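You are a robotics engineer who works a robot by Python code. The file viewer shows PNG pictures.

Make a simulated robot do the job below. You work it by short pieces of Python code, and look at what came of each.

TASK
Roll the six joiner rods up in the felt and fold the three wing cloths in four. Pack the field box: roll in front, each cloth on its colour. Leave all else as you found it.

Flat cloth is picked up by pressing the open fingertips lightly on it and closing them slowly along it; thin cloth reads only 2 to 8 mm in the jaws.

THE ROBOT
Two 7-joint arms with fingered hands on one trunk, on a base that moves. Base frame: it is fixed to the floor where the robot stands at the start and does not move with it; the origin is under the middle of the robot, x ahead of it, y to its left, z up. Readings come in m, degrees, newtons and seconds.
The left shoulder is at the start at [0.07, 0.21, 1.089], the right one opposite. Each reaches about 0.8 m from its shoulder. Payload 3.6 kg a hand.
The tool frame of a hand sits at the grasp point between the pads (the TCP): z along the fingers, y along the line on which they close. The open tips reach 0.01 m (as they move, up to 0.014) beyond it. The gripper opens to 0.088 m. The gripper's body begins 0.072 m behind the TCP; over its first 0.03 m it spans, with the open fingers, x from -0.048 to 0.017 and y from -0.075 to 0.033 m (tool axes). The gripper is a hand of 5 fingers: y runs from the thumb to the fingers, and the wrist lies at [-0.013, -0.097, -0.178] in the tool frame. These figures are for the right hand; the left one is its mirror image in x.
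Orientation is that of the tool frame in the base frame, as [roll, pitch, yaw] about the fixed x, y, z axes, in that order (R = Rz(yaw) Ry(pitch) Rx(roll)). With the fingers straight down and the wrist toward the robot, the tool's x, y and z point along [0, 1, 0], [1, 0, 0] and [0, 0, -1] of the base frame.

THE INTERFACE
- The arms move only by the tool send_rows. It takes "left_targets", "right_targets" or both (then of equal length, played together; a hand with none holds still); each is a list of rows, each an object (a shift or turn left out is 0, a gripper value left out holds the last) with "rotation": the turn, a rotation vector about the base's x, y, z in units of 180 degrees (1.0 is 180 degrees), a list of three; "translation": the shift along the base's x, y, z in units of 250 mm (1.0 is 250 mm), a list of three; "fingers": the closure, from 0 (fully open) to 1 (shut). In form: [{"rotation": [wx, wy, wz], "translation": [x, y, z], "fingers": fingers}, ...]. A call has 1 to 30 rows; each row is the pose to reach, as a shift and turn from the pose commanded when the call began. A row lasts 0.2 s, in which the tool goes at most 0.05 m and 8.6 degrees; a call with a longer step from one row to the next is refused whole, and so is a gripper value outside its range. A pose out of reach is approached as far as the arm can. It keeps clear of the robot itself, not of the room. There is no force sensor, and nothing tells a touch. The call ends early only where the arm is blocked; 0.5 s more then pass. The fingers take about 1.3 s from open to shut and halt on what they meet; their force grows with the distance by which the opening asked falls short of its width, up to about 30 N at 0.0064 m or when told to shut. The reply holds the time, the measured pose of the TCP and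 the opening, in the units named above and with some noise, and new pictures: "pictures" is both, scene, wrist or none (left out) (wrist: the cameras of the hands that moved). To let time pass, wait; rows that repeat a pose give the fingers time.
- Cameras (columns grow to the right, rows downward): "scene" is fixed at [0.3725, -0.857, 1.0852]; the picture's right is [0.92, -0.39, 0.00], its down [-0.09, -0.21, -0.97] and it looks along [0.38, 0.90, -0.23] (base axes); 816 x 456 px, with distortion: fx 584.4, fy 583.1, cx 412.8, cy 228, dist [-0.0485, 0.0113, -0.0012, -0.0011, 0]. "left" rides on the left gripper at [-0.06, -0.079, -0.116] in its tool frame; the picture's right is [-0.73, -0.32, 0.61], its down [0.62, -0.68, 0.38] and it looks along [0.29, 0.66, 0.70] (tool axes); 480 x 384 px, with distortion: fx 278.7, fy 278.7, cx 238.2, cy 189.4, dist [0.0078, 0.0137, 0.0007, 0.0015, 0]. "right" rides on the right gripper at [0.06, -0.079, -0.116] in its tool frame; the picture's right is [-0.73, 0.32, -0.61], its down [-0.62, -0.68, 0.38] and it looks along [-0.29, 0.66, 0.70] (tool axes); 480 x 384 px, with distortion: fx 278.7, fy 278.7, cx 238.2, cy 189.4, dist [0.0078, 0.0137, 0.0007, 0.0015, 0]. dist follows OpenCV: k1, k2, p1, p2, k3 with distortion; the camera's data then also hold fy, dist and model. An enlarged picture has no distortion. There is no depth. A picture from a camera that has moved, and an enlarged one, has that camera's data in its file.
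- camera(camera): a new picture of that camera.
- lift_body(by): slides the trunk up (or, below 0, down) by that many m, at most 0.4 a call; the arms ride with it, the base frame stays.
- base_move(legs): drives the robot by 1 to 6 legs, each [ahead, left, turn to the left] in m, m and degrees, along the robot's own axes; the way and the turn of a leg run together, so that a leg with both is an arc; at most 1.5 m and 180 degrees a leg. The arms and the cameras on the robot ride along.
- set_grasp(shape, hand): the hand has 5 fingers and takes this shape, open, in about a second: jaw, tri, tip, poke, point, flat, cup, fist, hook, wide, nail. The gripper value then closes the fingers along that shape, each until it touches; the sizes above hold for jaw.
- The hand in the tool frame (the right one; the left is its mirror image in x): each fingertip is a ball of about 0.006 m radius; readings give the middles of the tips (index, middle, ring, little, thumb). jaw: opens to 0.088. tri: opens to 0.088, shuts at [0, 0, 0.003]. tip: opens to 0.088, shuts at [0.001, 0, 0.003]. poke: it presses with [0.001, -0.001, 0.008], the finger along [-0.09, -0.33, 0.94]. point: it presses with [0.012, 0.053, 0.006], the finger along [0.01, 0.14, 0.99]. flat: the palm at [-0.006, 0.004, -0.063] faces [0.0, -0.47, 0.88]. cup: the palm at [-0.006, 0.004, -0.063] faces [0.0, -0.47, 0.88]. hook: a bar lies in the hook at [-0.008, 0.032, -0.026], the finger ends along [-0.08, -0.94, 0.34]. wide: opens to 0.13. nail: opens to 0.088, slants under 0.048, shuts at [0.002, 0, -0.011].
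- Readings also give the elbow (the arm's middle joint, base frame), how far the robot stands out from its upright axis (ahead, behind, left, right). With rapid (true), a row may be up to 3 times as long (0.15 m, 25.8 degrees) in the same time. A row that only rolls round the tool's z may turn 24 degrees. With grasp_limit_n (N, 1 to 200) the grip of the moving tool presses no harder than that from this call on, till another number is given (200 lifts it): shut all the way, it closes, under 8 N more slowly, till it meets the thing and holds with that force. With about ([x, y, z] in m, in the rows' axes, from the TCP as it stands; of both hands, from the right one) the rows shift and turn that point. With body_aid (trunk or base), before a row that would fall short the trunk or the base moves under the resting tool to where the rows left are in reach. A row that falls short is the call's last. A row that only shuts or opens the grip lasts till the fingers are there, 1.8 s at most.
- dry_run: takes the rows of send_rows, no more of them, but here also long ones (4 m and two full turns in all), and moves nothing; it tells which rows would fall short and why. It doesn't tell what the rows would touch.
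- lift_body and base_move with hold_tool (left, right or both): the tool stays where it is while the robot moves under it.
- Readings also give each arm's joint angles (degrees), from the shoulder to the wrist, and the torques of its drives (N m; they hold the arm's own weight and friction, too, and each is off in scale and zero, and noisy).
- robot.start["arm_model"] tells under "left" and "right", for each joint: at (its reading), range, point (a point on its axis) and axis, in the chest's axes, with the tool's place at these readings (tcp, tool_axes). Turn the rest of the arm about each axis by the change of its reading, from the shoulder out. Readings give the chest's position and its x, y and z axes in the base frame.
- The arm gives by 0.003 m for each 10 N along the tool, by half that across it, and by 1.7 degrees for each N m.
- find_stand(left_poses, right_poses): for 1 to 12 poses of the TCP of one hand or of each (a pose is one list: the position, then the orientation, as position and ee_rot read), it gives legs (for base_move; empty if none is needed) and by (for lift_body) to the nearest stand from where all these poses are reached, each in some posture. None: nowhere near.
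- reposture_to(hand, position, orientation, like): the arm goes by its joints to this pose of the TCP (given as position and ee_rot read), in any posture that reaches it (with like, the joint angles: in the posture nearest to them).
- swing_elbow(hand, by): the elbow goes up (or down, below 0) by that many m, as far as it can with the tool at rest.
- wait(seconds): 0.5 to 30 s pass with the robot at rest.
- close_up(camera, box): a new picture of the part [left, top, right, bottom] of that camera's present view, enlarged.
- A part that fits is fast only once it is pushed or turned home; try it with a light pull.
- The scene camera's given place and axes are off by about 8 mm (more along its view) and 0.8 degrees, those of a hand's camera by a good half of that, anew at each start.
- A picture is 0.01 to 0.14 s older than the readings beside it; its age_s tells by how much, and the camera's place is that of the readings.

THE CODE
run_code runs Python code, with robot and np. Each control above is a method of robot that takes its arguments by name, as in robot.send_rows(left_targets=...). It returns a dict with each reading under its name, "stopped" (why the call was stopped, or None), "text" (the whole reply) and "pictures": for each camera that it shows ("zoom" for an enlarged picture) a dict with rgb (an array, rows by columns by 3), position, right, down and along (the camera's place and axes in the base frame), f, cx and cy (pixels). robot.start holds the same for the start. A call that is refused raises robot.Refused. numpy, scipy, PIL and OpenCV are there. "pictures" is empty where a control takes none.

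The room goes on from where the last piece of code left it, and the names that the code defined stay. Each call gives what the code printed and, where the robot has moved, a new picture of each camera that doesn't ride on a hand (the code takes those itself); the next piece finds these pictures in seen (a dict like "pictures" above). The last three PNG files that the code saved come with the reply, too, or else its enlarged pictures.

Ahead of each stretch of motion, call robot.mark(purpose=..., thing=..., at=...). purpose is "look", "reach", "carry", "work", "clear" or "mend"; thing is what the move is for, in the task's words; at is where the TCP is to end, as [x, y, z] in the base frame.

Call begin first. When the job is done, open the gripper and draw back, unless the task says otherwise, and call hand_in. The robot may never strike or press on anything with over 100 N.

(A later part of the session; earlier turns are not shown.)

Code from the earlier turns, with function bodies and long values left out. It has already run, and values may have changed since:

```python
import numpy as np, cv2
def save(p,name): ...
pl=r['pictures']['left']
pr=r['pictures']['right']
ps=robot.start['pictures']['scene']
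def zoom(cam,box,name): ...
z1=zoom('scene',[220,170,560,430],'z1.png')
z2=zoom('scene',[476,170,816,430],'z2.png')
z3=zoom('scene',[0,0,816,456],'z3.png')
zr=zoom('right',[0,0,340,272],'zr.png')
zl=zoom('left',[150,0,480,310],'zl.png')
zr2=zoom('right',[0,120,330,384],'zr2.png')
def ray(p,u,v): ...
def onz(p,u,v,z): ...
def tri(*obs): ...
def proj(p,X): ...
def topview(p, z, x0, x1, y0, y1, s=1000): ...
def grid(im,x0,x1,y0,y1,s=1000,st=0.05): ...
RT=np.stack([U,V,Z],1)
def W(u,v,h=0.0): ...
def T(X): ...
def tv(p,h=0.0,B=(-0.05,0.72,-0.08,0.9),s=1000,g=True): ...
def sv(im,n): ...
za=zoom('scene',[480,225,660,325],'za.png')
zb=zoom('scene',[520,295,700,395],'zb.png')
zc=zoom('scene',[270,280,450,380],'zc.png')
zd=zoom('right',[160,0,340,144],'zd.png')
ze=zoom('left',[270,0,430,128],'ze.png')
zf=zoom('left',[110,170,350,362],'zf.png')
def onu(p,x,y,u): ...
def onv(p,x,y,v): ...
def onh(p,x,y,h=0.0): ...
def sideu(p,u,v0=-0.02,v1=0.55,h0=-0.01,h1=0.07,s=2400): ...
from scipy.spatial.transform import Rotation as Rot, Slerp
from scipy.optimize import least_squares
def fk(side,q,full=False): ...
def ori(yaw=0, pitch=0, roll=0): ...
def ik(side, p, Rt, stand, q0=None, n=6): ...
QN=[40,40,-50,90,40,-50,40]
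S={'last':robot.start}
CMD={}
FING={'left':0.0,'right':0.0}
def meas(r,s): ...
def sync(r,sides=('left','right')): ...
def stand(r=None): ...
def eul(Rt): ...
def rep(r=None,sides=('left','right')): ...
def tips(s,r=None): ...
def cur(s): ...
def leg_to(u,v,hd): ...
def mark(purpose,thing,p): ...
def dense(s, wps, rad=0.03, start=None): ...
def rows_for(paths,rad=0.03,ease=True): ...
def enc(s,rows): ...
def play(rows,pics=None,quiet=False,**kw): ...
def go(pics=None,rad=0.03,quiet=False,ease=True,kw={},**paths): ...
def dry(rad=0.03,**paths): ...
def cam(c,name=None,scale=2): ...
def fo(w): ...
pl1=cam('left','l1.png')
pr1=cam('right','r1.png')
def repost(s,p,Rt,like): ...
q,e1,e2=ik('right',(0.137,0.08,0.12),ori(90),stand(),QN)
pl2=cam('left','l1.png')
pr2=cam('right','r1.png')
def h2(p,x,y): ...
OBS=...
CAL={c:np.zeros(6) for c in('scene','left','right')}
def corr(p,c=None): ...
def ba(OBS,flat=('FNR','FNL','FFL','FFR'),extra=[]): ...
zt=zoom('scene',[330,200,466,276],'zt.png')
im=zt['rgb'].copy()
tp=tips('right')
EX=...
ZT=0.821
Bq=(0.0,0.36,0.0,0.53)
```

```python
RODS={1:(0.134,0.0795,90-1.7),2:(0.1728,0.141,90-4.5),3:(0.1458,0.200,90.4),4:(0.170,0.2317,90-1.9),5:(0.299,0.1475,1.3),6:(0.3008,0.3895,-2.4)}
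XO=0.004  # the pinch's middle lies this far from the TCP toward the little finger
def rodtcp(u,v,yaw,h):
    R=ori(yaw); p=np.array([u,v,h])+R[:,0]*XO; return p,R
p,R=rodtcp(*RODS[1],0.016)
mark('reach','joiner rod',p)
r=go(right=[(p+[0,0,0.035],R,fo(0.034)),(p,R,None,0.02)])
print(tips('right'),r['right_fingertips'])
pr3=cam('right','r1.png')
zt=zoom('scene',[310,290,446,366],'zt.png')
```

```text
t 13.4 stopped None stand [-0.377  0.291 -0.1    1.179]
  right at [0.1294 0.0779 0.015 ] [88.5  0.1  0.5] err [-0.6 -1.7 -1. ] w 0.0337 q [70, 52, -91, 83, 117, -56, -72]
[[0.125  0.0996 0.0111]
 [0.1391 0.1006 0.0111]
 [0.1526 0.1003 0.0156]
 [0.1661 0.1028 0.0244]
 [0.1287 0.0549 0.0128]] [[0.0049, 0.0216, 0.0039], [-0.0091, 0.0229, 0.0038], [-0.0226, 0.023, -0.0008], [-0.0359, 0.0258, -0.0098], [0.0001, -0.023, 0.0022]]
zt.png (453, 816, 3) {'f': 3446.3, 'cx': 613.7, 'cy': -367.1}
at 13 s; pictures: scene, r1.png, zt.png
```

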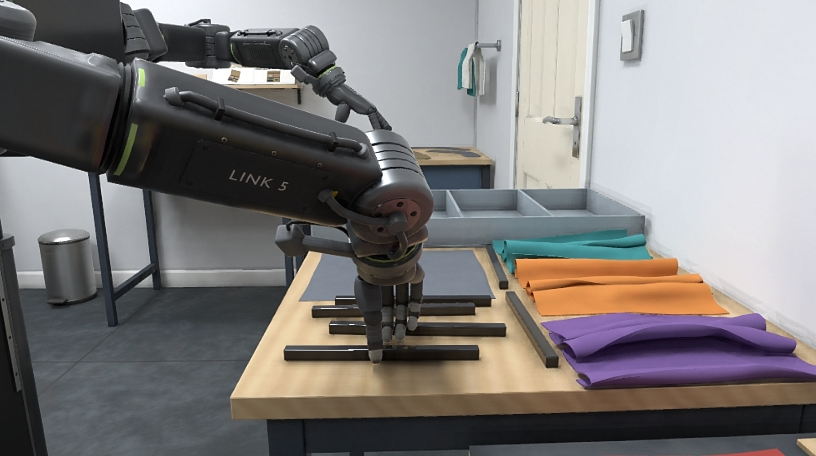

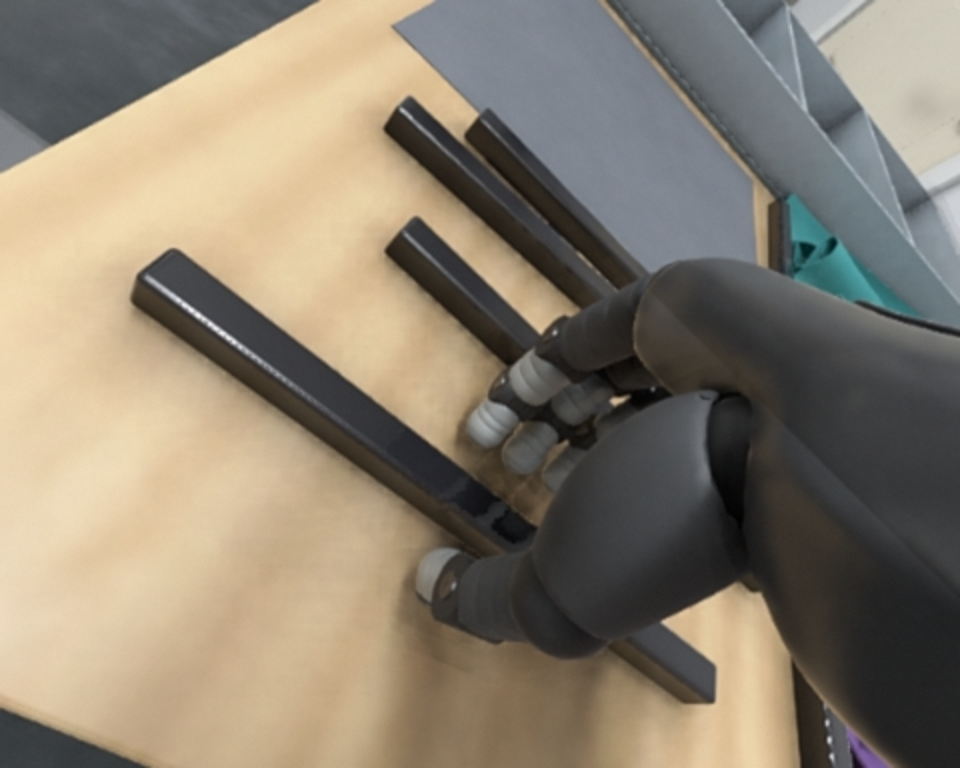

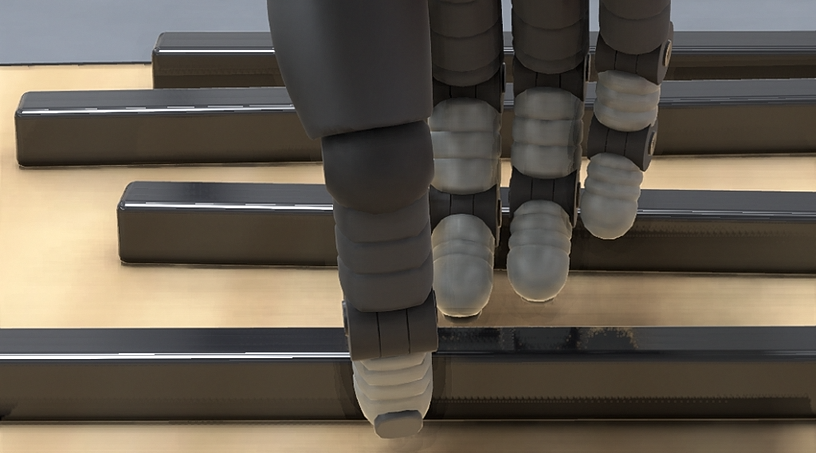

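```python
def grip(f=1.0,limit=None,sides=('right',),quiet=False,n=1):
    rows={s:[(cur(s)[0],cur(s)[1],FING[s]+(f-FING[s])*(i+1)/n) for i in range(n)] for s in sides}
    kw={} if limit is None else dict(grasp_limit_n=limit)
    return play(rows,quiet=quiet,**kw)
p,R=rodtcp(*RODS[1],0.012); p[1]+=0.001
go(right=[(p,R,None,0.02)],quiet=True)
r=grip(1.0,14); print(tips('right'))
VC=0.378
p2,R2=rodtcp(0.123,VC,0,0.03)
mark('carry','joiner rod',p2-[0,0,0.017])
r=go(right=[(p+[0,0,0.045],R,None,0.025),(p2+[0,-0.02,0.035],R2,None),(p2,R2,None,0.025)])
print(tips('right'))
pr4=cam('right','r1.png'); pl4=cam('left','l1.png')
zt=zoom('scene',[290,215,426,291],'zt.png'); zt['cam']='scene'
```

```text
t 15.9 stopped None stand [-0.377  0.291 -0.1    1.179]
  right at [0.1303 0.08   0.012 ] [88.5  0.1  0.4] err [ 0.3 -0.6  0. ] w 0.0065 q [70, 52, -91, 83, 117, -56, -72]
[[0.1264 0.0915 0.0077]
 [0.1392 0.0886 0.0085]
 [0.153  0.0848 0.011 ]
 [0.1672 0.084  0.0215]
 [0.1284 0.07   0.0105]]
t 19.6 stopped None stand [-0.377  0.291 -0.1    1.179]
  right at [0.123  0.3796 0.0297] [0.2 0.2 0.1] err [ 0.  -2.4 -0.3] w 0.0063 q [81, 4, -107, 90, 42, -76, 100]
[[0.1328 0.3833 0.0256]
 [0.1318 0.371  0.0263]
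 [0.1289 0.3579 0.0295]
 [0.1281 0.3429 0.0394]
 [0.1123 0.3785 0.0279]]
zt.png (453, 816, 3) {'f': 3465.2, 'cx': 733.4, 'cy': 77.0}
at 20 s; pictures: scene, r1.png, l1.png, zt.png
```

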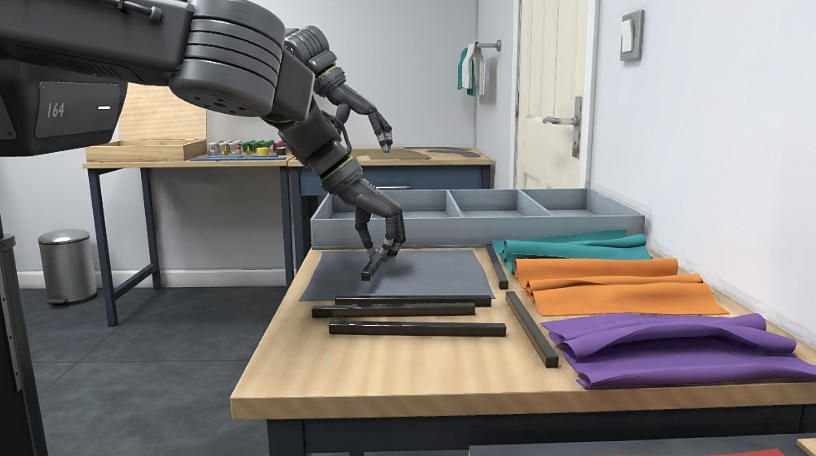

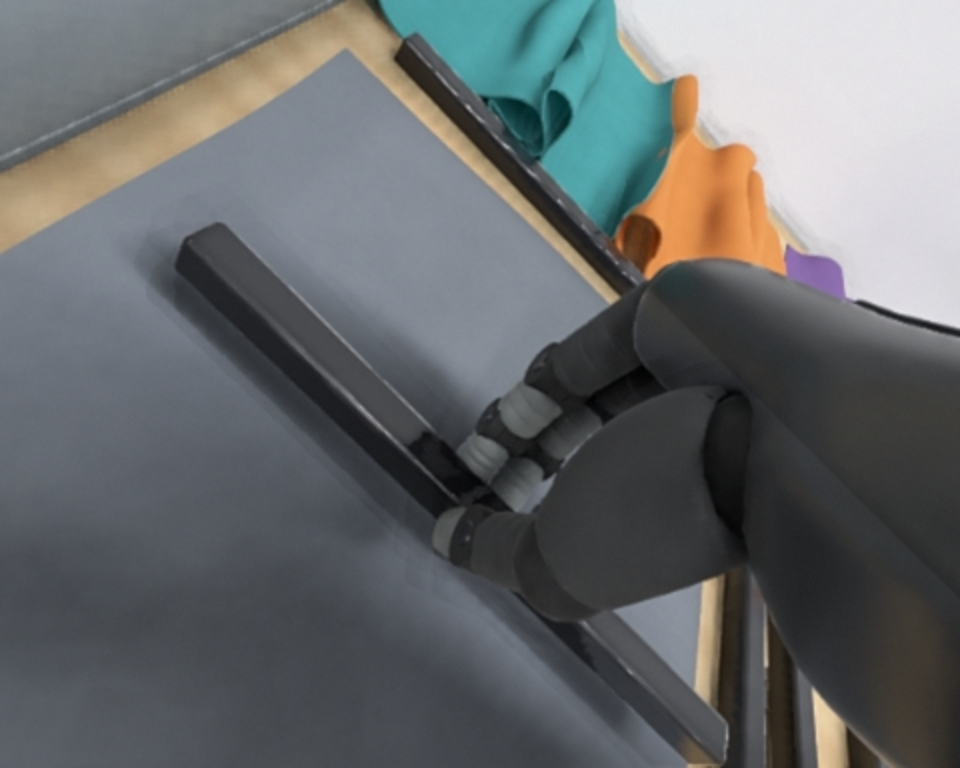

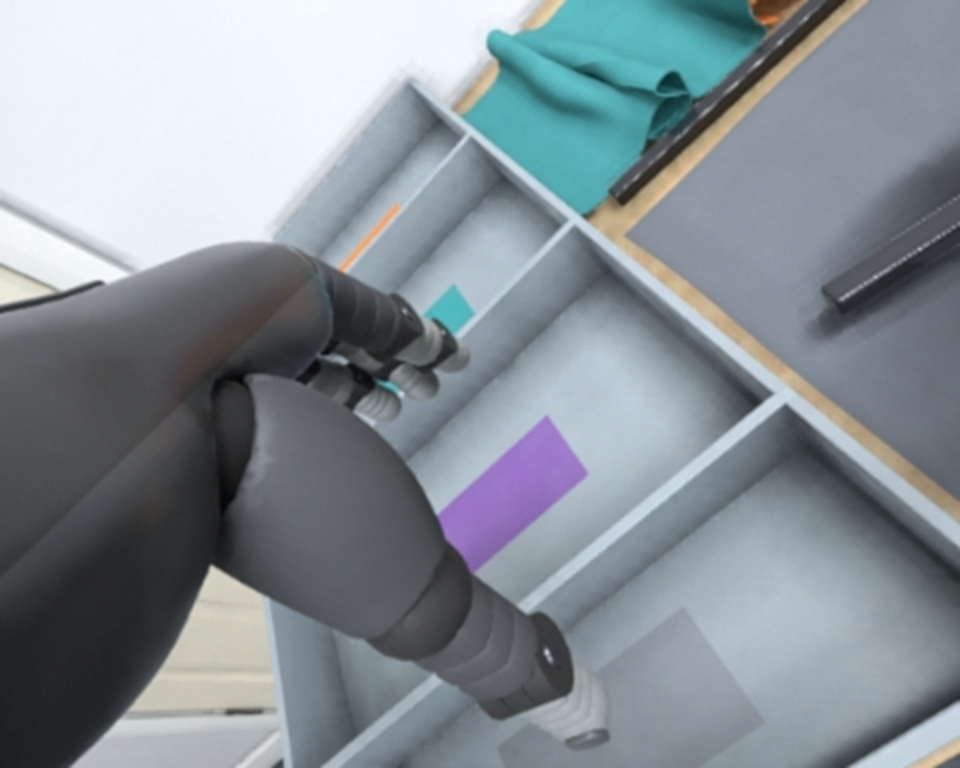

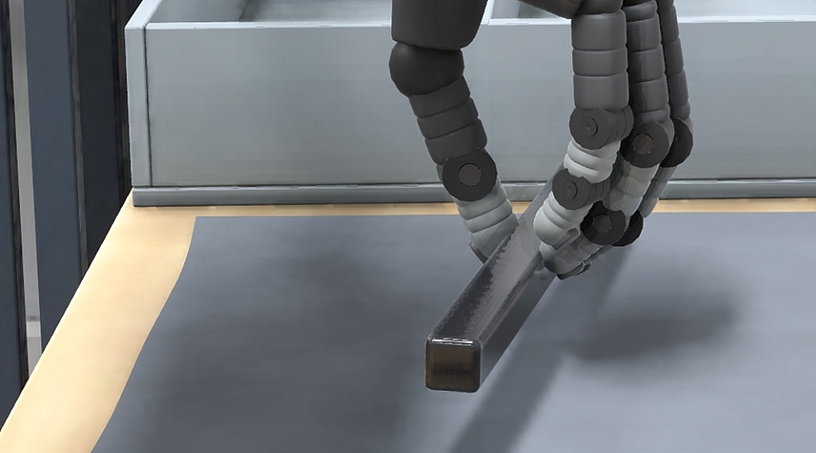

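```python
def ctri(*obs):
    X,e=tri(*[(corr(p),a,b) for p,a,b in obs]); return T(X),e
print('left end top near',ctri(h2(pr4,184,238),h2(pl4,834,299)))
print('left end top far',ctri(h2(pr4,218,223),h2(pl4,822,290)))
print('right end top far',ctri(h2(pr4,727,727),(zt,479,341)))
print('right end bottom far',ctri(h2(pr4,724,762),(zt,478,391)))
```

```text
left end top near (array([0.1303, 0.4734, 0.0312]), [0.0012, 0.0012])
left end top far (array([0.1394, 0.472 , 0.0299]), [0.0, 0.0])
right end top far (array([0.112 , 0.2752, 0.0319]), [0.0007, 0.0007])
right end bottom far (array([0.1096, 0.2631, 0.0232]), [0.0035, 0.0035])
at 20 s; pictures: none, as the robot has not moved
```

```python
def held_from(left,right,r=None,s='right'):
    # rod's bottom-centre and direction in the tool frame from the end centres of its top face
    P,R=meas(r or S['last'],s); P=T(P); R=RT.T@R
    c=(np.array(left)+np.array(right))/2-[0,0,0.012]; d=np.array(left)-np.array(right); d/=np.linalg.norm(d)
    return R.T@(c-P),R.T@d,R
def place_pose(held,u,h,v=VC):
    c,d,R=held; dw=R@d
    ax=np.cross(dw,[0,1,0]); Rn=Rot.from_rotvec(ax/np.linalg.norm(ax)*np.arcsin(np.linalg.norm(ax))).as_matrix()@R
    return np.array([u,v,h])-Rn@c,Rn
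def errv(s='right'): return RT.T@(meas(S['last'],s)[0]-CMD[s][0])
H1=held_from((0.135,0.473,0.031),(0.1065,0.275,0.0315)); print(H1[:2])
p,R=place_pose(H1,0.095,0.0015); p-=errv()*[1,1,0]; print(p,eul(R))
mark('carry','joiner rod',p)
go(right=[(p+[0,0,0.008],R,None,0.02),(p,R,None,0.01)])
grip(fo(0.024),quiet=True)
def pick_pose(i,h=0.012,sk=8):
    u,v,yaw=RODS[i]; return rodtcp(u,v,yaw+sk,h)
pp,Rp=pick_pose(2)
mark('reach','joiner rod',pp)
go(right=[(p+[0,0,0.045],R,fo(0.028),0.025),(pp+[0,0,0.05],Rp,fo(0.034)),(pp,Rp,None,0.02)])
print(tips('right'))
pr5=cam('right','r1.png'); pl5=cam('left','l1.png')
zt=zoom('scene',[290,215,426,291],'zt.png'); zt['cam']='scene'
```

```text
(array([-0.00561034, -0.00223308,  0.01044808]), array([0.98928666, 0.14593865, 0.00371672]))
[0.09641715 0.38620477 0.01196437] [8.4 0.2 0.2]
t 20.6 stopped None stand [-0.377  0.291 -0.1    1.179]
  right at [0.0963 0.3868 0.0147] [8.4 0.1 0.4] err [-0.1  0.6  2.7] w 0.0066 q [79, 5, -109, 95, 38, -72, 98]
t 25.7 stopped None stand [-0.377  0.291 -0.1    1.18 ]
  right at [0.17   0.1392 0.0123] [93.6  0.1  0.3] err [ 1.2 -1.6  0.3] w 0.0322 q [77, 37, -100, 70, 126, -56, -78]
[[0.1632 0.1616 0.0084]
 [0.1774 0.162  0.0091]
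 [0.1911 0.1642 0.0124]
 [0.2041 0.1666 0.0222]
 [0.1712 0.115  0.0087]]
zt.png (453, 816, 3) {'f': 3465.2, 'cx': 733.4, 'cy': 77.0}
at 26 s; pictures: scene, r1.png, l1.png, zt.png
```

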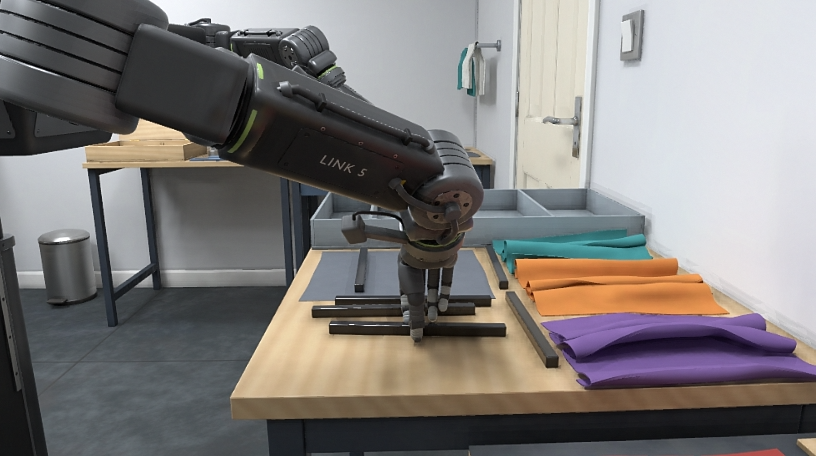

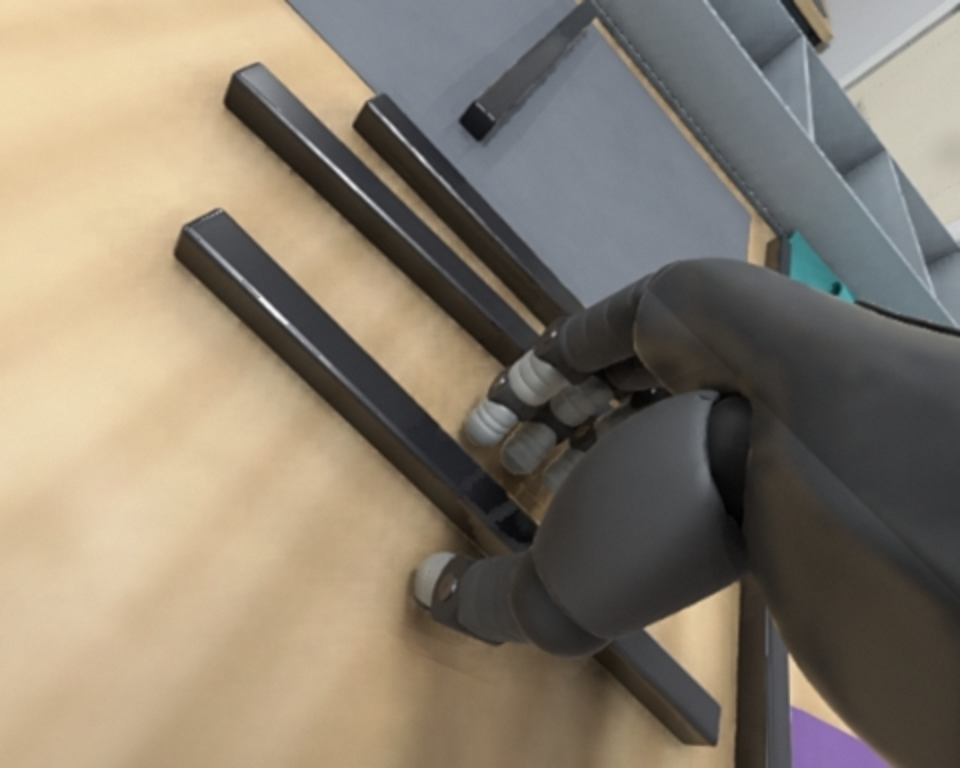

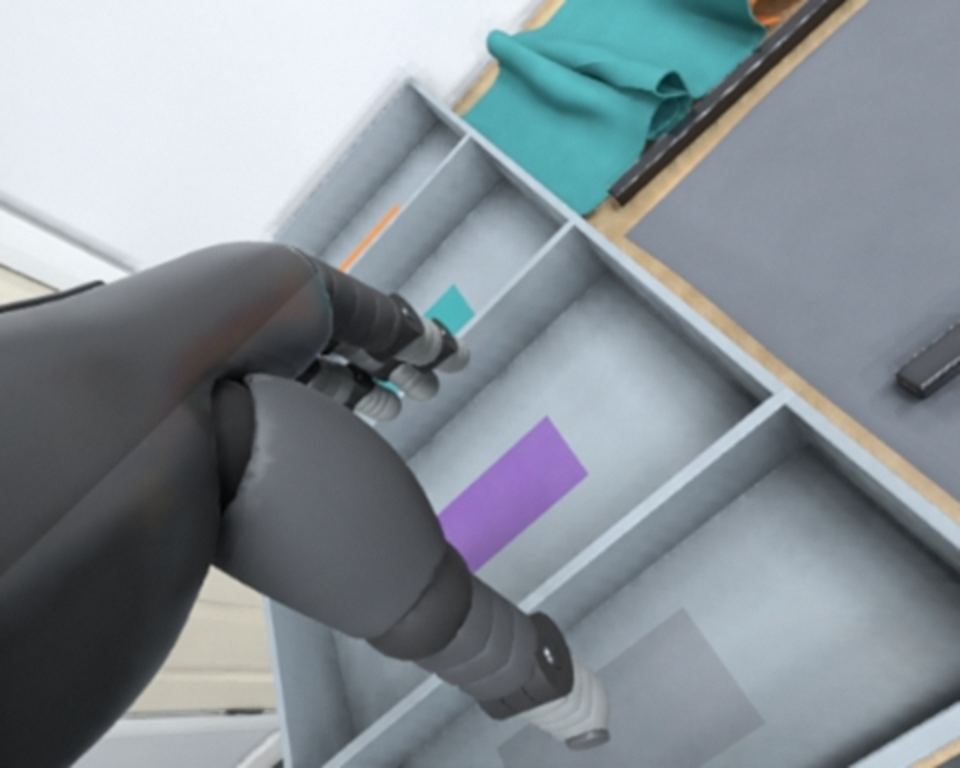

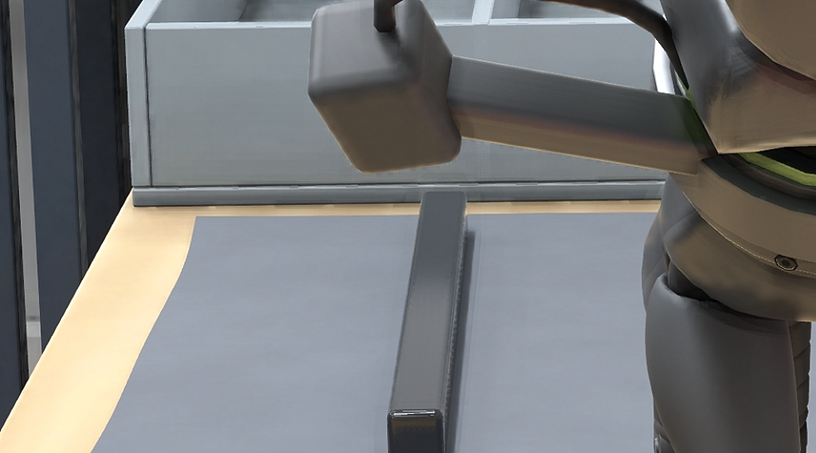

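```python
print(ctri((zt,390,411),h2(pr5,476,102)),ctri((zt,441,411),h2(pr5,495,121)))
print(ctri((zt,422,193),h2(pl5,920,388)),ctri((zt,464,193),h2(pl5,897,372)))
r=grip(1.0,9); print(tips('right'))
p,R=place_pose(H1,0.1225,0.0015)
mark('carry','joiner rod',p)
go(right=[(pp+[0,0,0.045],Rp,None,0.025),(p+[0,-0.015,0.05],R,None),(p+[0,0,0.017],R,None,0.025)])
pr6=cam('right','r1.png'); pl6=cam('left','l1.png')
zt=zoom('scene',[290,220,426,296],'zt.png'); zt['cam']='scene'
```

```text
(array([0.0928, 0.2792, 0.0144]), [0.0009, 0.0009]) (array([0.1036, 0.2818, 0.0135]), [0.0003, 0.0003])
(array([0.0865, 0.4785, 0.0132]), [0.0004, 0.0004]) (array([0.0978, 0.4783, 0.0129]), [0.0003, 0.0003])
t 27.2 stopped None stand [-0.377  0.291 -0.1    1.18 ]
  right at [0.1701 0.1392 0.0128] [93.6  0.2  0.2] err [ 1.3 -1.6  0.8] w 0.0052 q [77, 37, -100, 70, 126, -56, -78]
[[0.1652 0.1457 0.0086]
 [0.1787 0.1463 0.0096]
 [0.1939 0.1438 0.0101]
 [0.2058 0.1444 0.0221]
 [0.1714 0.1243 0.0094]]
t 30.8 stopped None stand [-0.377  0.291 -0.1    1.177]
  right at [0.1236 0.384  0.029 ] [8.3 0.3 0.3] err [-0.3  0.1  0. ] w 0.0036 q [84, 4, -110, 91, 43, -68, 96]
zt.png (453, 816, 3) {'f': 3461.4, 'cx': 733.1, 'cy': 47.6}
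at 31 s; pictures: scene, r1.png, l1.png, zt.png
```

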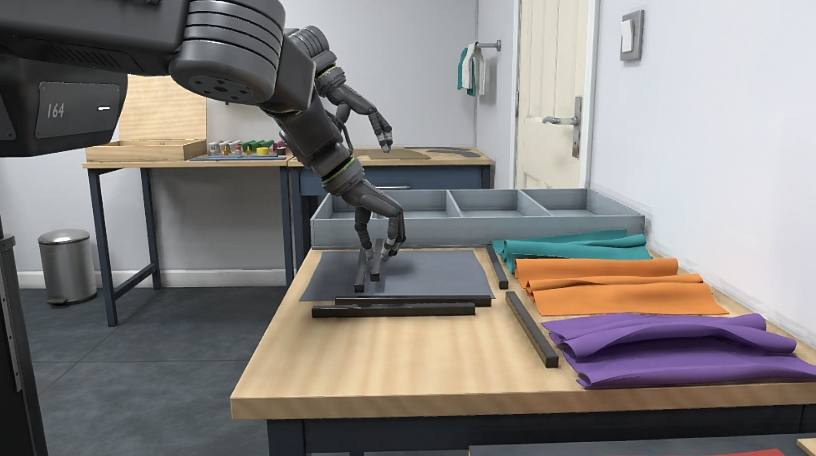

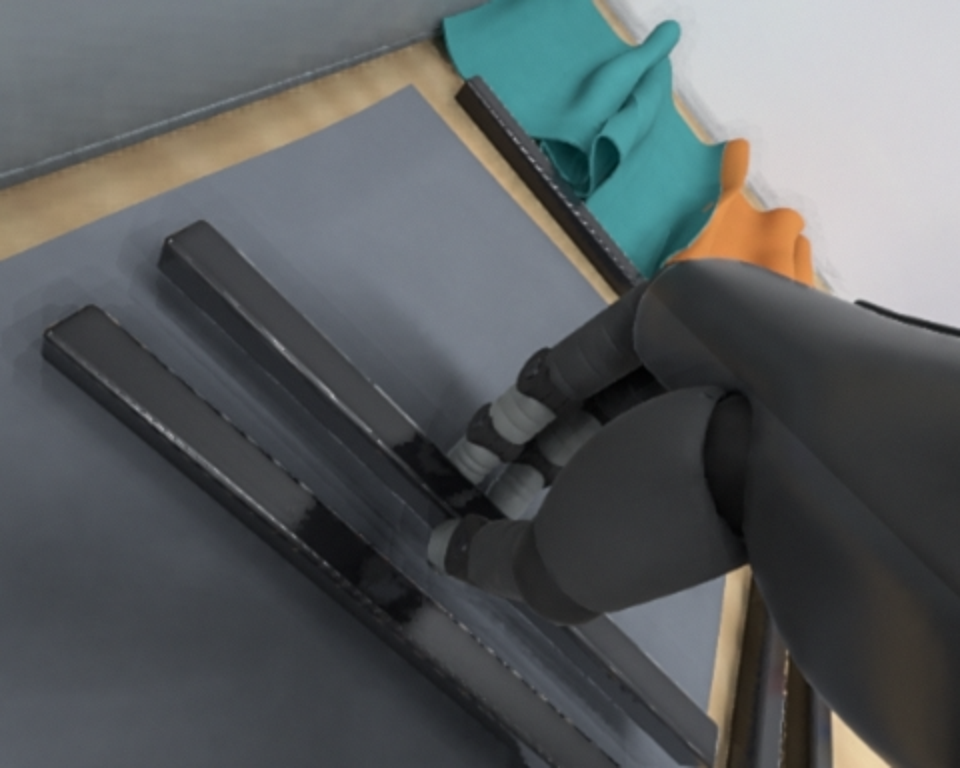

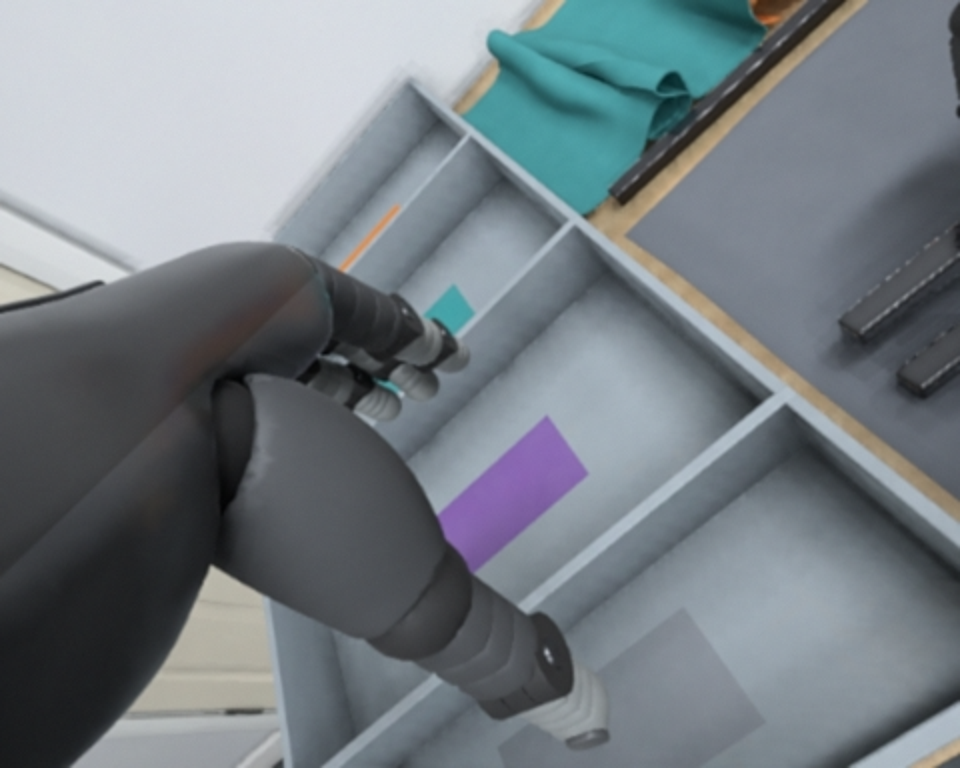

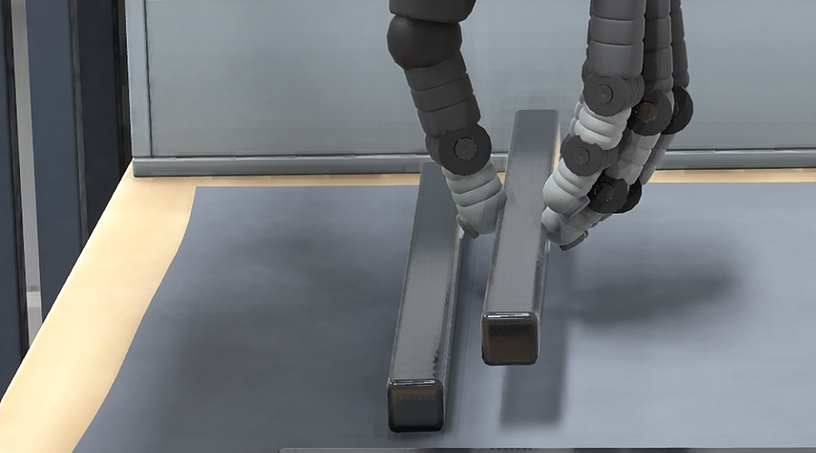

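```python
a=ctri(h2(pr6,167,237),h2(pl6,860,335),(zt,516,111)); b=ctri(h2(pr6,203,220),h2(pl6,838,321),(zt,557,111)); c=ctri(h2(pr6,717,727),(zt,538,315))
print(a,b,c, onv(corr(zt),510,314,a[0][1]-0.199),onv(corr(zt),415,381,0.28))
print(tips('right'))
```

```text
(array([0.113 , 0.4791, 0.0283]), [0.0005, 0.0004, 0.0003]) (array([0.1242, 0.4793, 0.0278]), [0.0006, 0.0004, 0.0005]) (array([0.1249, 0.2807, 0.0289]), [0.0011, 0.0011]) [0.1195 0.2801 0.0299] [0.0975 0.28   0.0142]
[[0.1301 0.391  0.0246]
 [0.1318 0.3764 0.0252]
 [0.1299 0.3601 0.0279]
 [0.1311 0.3498 0.0383]
 [0.1098 0.3818 0.026 ]]
at 31 s; pictures: none, as the robot has not moved
```

```python
def place_pose(held,u,h,v=0.379,slope=-0.025):
    c,d,R=held; dw=R@d; t=np.array([slope,1,0]); t/=np.linalg.norm(t)
    ax=np.cross(dw,t); Rn=Rot.from_rotvec(ax/np.linalg.norm(ax)*np.arcsin(np.linalg.norm(ax))).as_matrix()@R
    return np.array([u,v,h])-Rn@c,Rn
H2=held_from((0.1186,0.479,0.028),(0.1195,0.2805,0.0295)); print(H2[:2])
p,R=place_pose(H2,0.122,0.002); p-=errv()*[1,1,0]; print(p,eul(R))
go(right=[(p+[0,0,0.011],R,None,0.01),(p,R,None,0.007)])
grip(fo(0.018),quiet=True)
pp,Rp=pick_pose(3,0.012,7); pp[1]+=0.001
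mark('reach','joiner rod',pp)
go(right=[(p+[0.001,0,0.018],R,None,0.012),(p+[0.001,0,0.05],R,fo(0.022),0.03),(pp+[0,0,0.05],Rp,fo(0.025)),(pp+[0,0,0.014],Rp,None,0.02)],rad=0.02)
print(tips('right'))
pr5=cam('right','r1.png'); pl5=cam('left','l1.png')
zt=zoom('scene',[290,220,426,296],'zt.png'); zt['cam']='scene'
```

```text
(array([-0.00361276, -0.00505174,  0.01225787]), array([0.99008872, 0.13992905, 0.01200813]))
[0.12675104 0.38310908 0.01428126] [9.5 0.2 0.7]
t 31.9 stopped None stand [-0.377  0.291 -0.1    1.177]
  right at [0.128  0.3825 0.0143] [9.5 0.2 0.7] err [ 1.3 -0.6  0. ] w 0.0036 q [82, 4, -111, 90, 42, -66, 95]
t 37.1 stopped None stand [-0.377  0.291 -0.1    1.18 ]
  right at [0.1408 0.1989 0.0245] [97.3  0.1  0.4] err [-1.  -1.6 -1.5] w 0.0256 q [80, 35, -104, 79, 122, -51, -70]
[[0.1332 0.2161 0.0214]
 [0.1486 0.2176 0.021 ]
 [0.1615 0.2191 0.0242]
 [0.174  0.2234 0.0348]
 [0.1439 0.1806 0.0227]]
zt.png (453, 816, 3) {'f': 3461.4, 'cx': 733.1, 'cy': 47.6}
at 37 s; pictures: scene, r1.png, l1.png, zt.png
```

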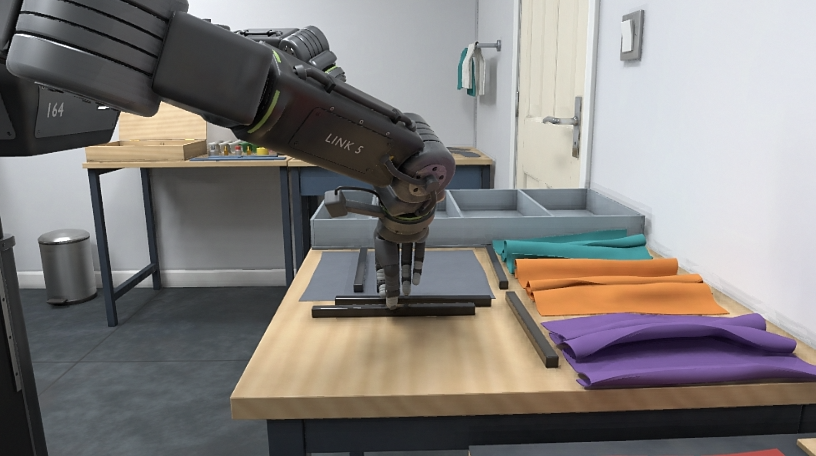

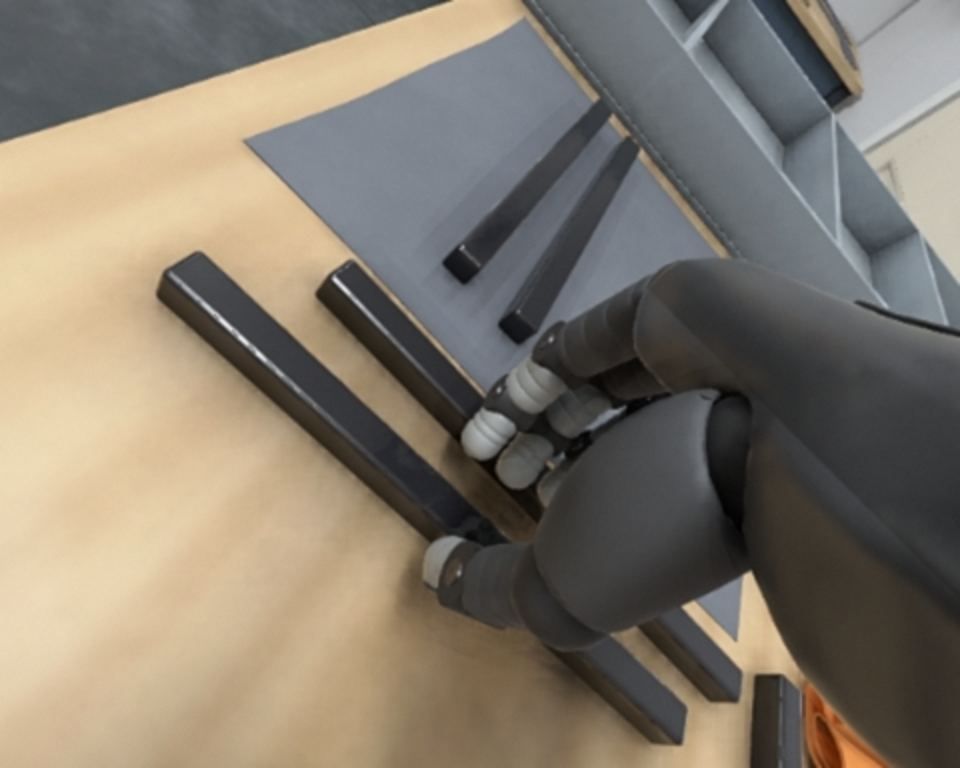

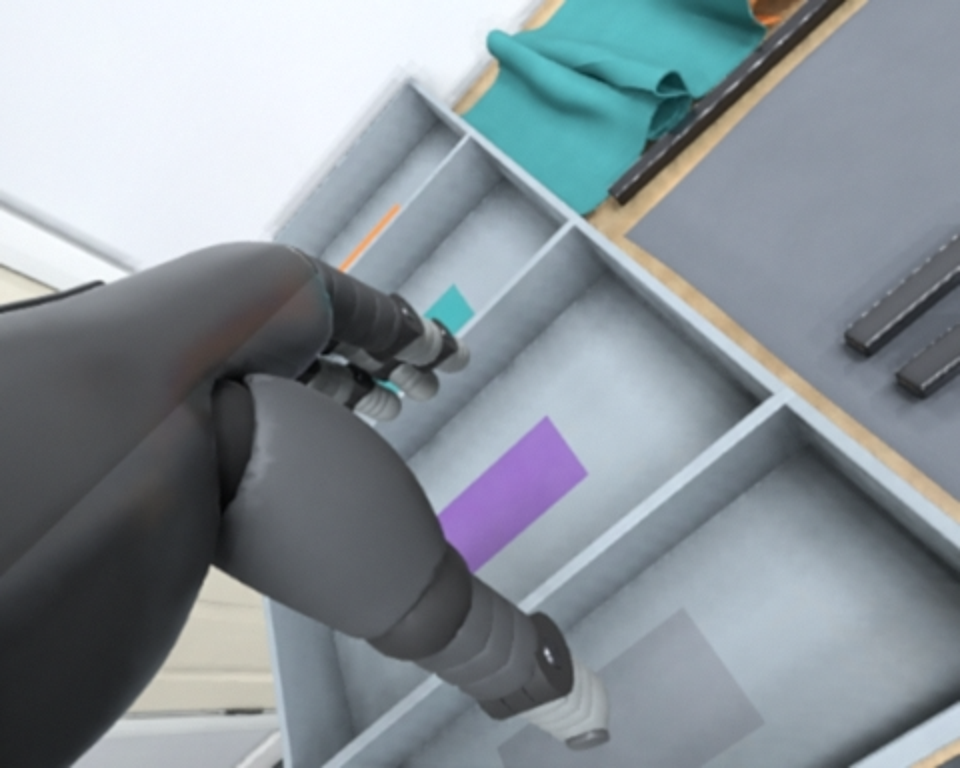

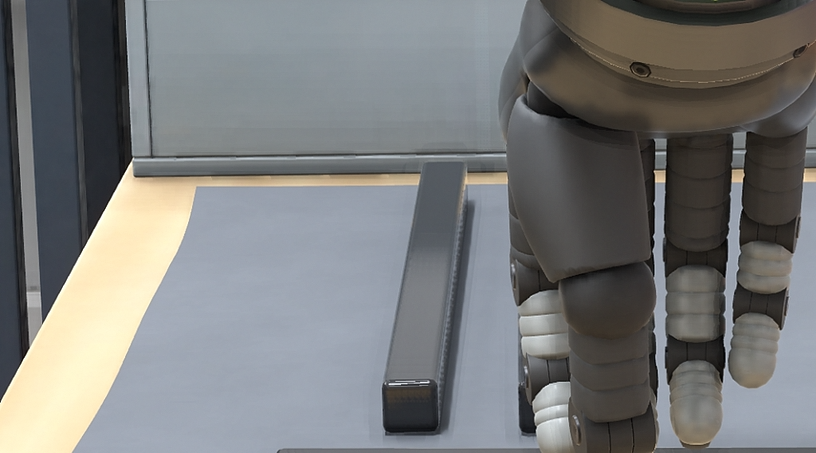

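```python
pp2=pp+[0.001,-0.002,0.001]
go(right=[(pp2,Rp,None,0.008)],quiet=True)
r=grip(1.0,9); print(tips('right'))
p,R=place_pose(H2,0.1085,0.002)
mark('carry','joiner rod',p+[0,0,0.009])
go(right=[(pp2+[0,0,0.05],Rp,None,0.025),(p+[0,-0.015,0.055],R,None),(p+[0,0,0.022],R,None,0.025)])
def look3(box=[290,220,426,296]):
    a=cam('right','r1.png'); b=cam('left','l1.png'); c=zoom('scene',box,'zt.png'); c['cam']='scene'; return a,b,c
pr6,pl6,zt=look3()
```

```text
t 39.6 stopped None stand [-0.377  0.291 -0.1    1.18 ]
  right at [0.1419 0.1969 0.0115] [97.3  0.2  0.3] err [-0.9 -1.6 -1.5] w 0.0079 q [79, 34, -103, 77, 122, -51, -71]
[[0.1354 0.2047 0.0077]
 [0.1511 0.2064 0.0084]
 [0.1644 0.2058 0.0113]
 [0.177  0.2059 0.0218]
 [0.1431 0.184  0.0098]]
t 43.3 stopped None stand [-0.377  0.291 -0.1    1.178]
  right at [0.1138 0.3819 0.0365] [9.6 0.6 0.8] err [ 0.9 -1.4  0.2] w 0.0064 q [86, 5, -111, 95, 44, -68, 97]
zt.png (453, 816, 3) {'f': 3461.4, 'cx': 733.1, 'cy': 47.6}
at 43 s; pictures: scene, r1.png, l1.png, zt.png
```

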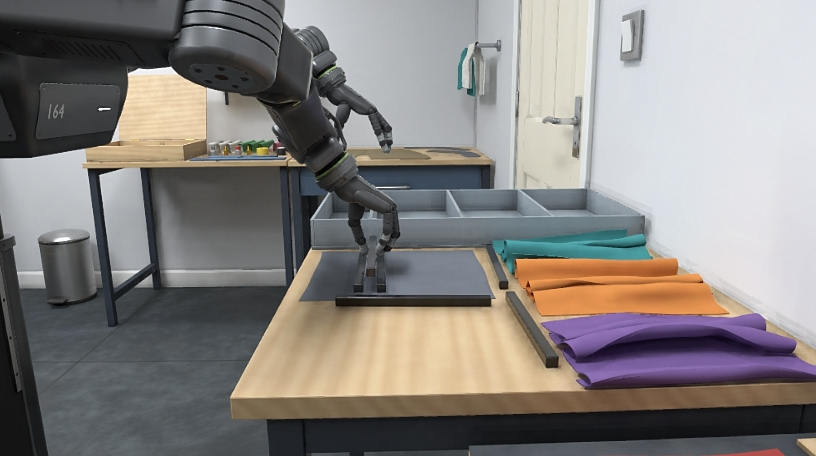

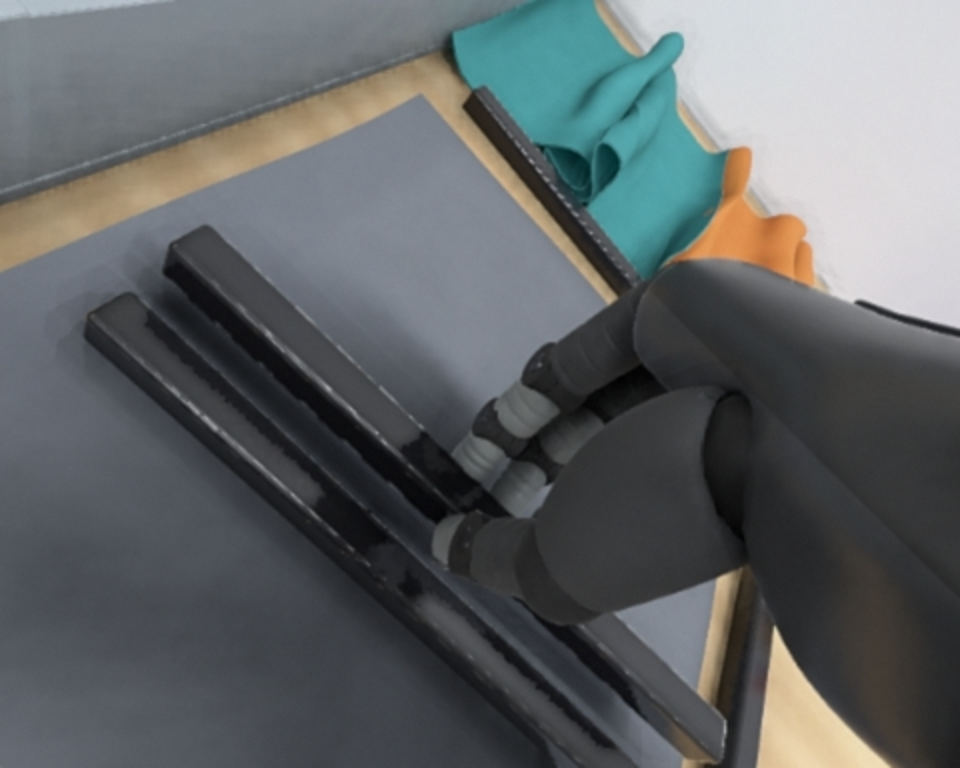

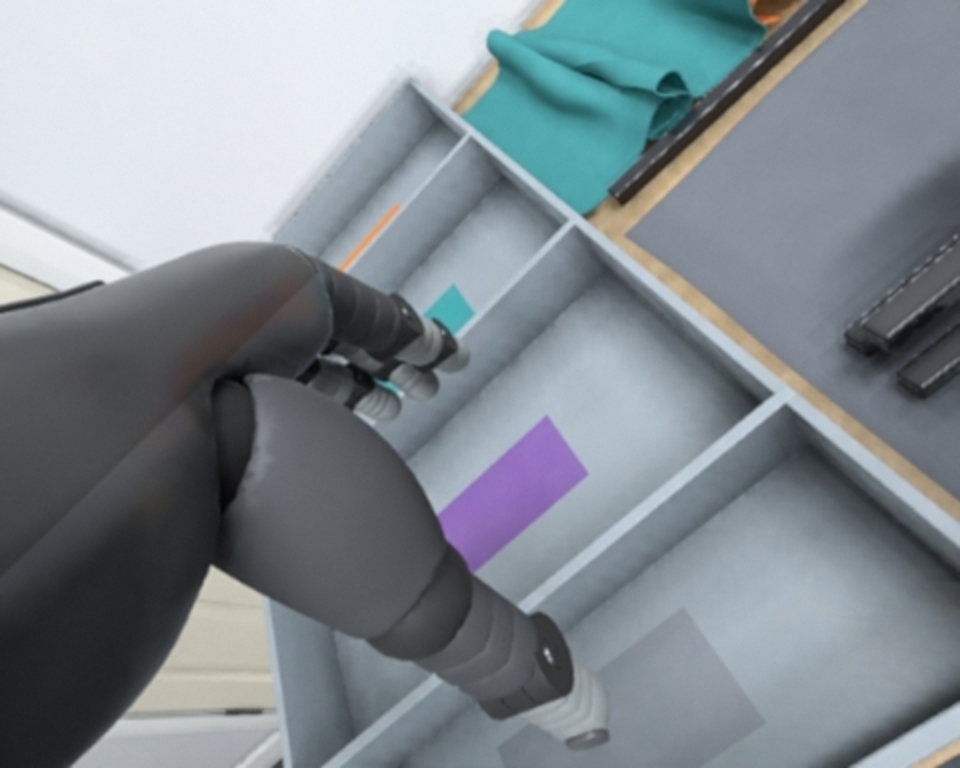

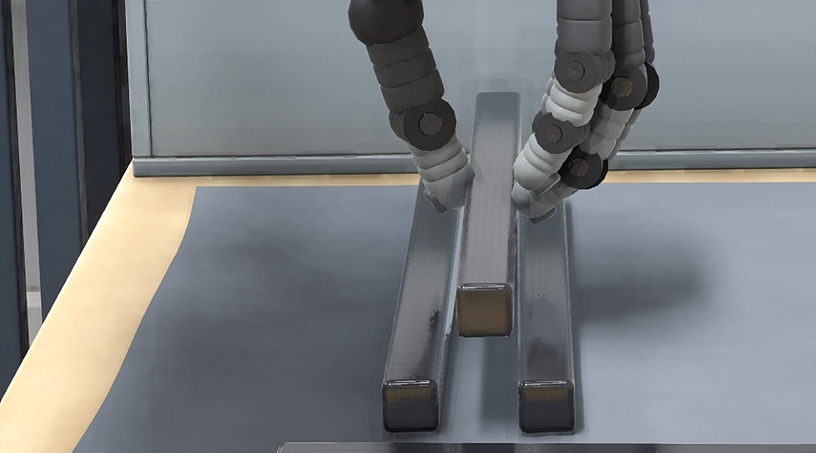

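```python
cz=corr(zt)
print('held',onv(cz,484,284,0.279),onv(cz,498,93,0.478), ctri(h2(pr6,171,244),h2(pl6,884,337)),ctri(h2(pr6,208,225),h2(pl6,860,322)))
print('A',onv(cz,410,381,0.280),onv(cz,444,163,0.4785))
cl=corr(pl5)
print('B',onv(cz,546,381,0.280),onh(cl,846/2,336/2,0.0132),onh(cl,868/2,351/2,0.0132),'A left',onh(cl,897/2,372/2,0.0132),onh(cl,920/2,388/2,0.0132))
print(tips('right'))
```

```text
held [0.1138 0.279  0.0374] [0.1081 0.478  0.0336] (array([0.1021, 0.4769, 0.0367]), [0.0005, 0.0005]) (array([0.113 , 0.4771, 0.0366]), [0.0006, 0.0006])
A [0.0964 0.28   0.0142] [0.0923 0.4785 0.0131]
B [0.1274 0.28   0.0139] [0.123  0.4779 0.0132] [0.1115 0.478  0.0132] A left [0.097  0.4784 0.0132] [0.0866 0.4786 0.0132]
[[0.1213 0.3888 0.0327]
 [0.1237 0.3731 0.0333]
 [0.1236 0.3598 0.036 ]
 [0.1243 0.3471 0.0465]
 [0.1009 0.3799 0.034 ]]
at 43 s; pictures: none, as the robot has not moved
```

```python
H3=held_from((0.1078,0.477,0.0366),(0.1138,0.279,0.0372)); print(H3[:2])
p,R=place_pose(H3,0.1082,0.0122,slope=-0.037); p-=errv()*[1,1,0]; print(p,eul(R))
go(right=[(p+[0,0,0.006],R,None,0.007),(p,R,None,0.005)])
grip(fo(0.022),quiet=True)
pp,Rp=pick_pose(4,0.013,8); pp+=[0.001,0.0005,0]
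mark('reach','joiner rod',pp)
go(right=[(p+[0,0,0.035],R,None,0.025),(pp+[0,0,0.05],Rp,fo(0.026)),(pp,Rp,None,0.016)],rad=0.02)
print(tips('right'))
pr5,pl5,zt=look3()
```

```text
(array([-0.00350671, -0.00348722,  0.01158932]), array([0.99045153, 0.13699569, 0.01542566]))
[0.11031856 0.38425476 0.02381145] [10.   0.6  1. ]
t 44.5 stopped None stand [-0.377  0.291 -0.1    1.178]
  right at [0.1109 0.3835 0.0226] [10.   0.6  1.2] err [ 0.6 -0.7 -1.2] w 0.0064 q [84, 5, -112, 94, 42, -67, 98]
t 49.9 stopped None stand [-0.377  0.291 -0.1    1.179]
  right at [0.1676 0.2311 0.0135] [96.2  0.1  0.4] err [ 0.6 -0.7  0.5] w 0.022 q [78, 27, -101, 68, 122, -53, -71]
[[0.1597 0.2486 0.0098]
 [0.1748 0.2516 0.0101]
 [0.1893 0.2524 0.0134]
 [0.2009 0.2557 0.0233]
 [0.1706 0.212  0.01  ]]
zt.png (453, 816, 3) {'f': 3461.4, 'cx': 733.1, 'cy': 47.6}
at 50 s; pictures: scene, r1.png, l1.png, zt.png
```

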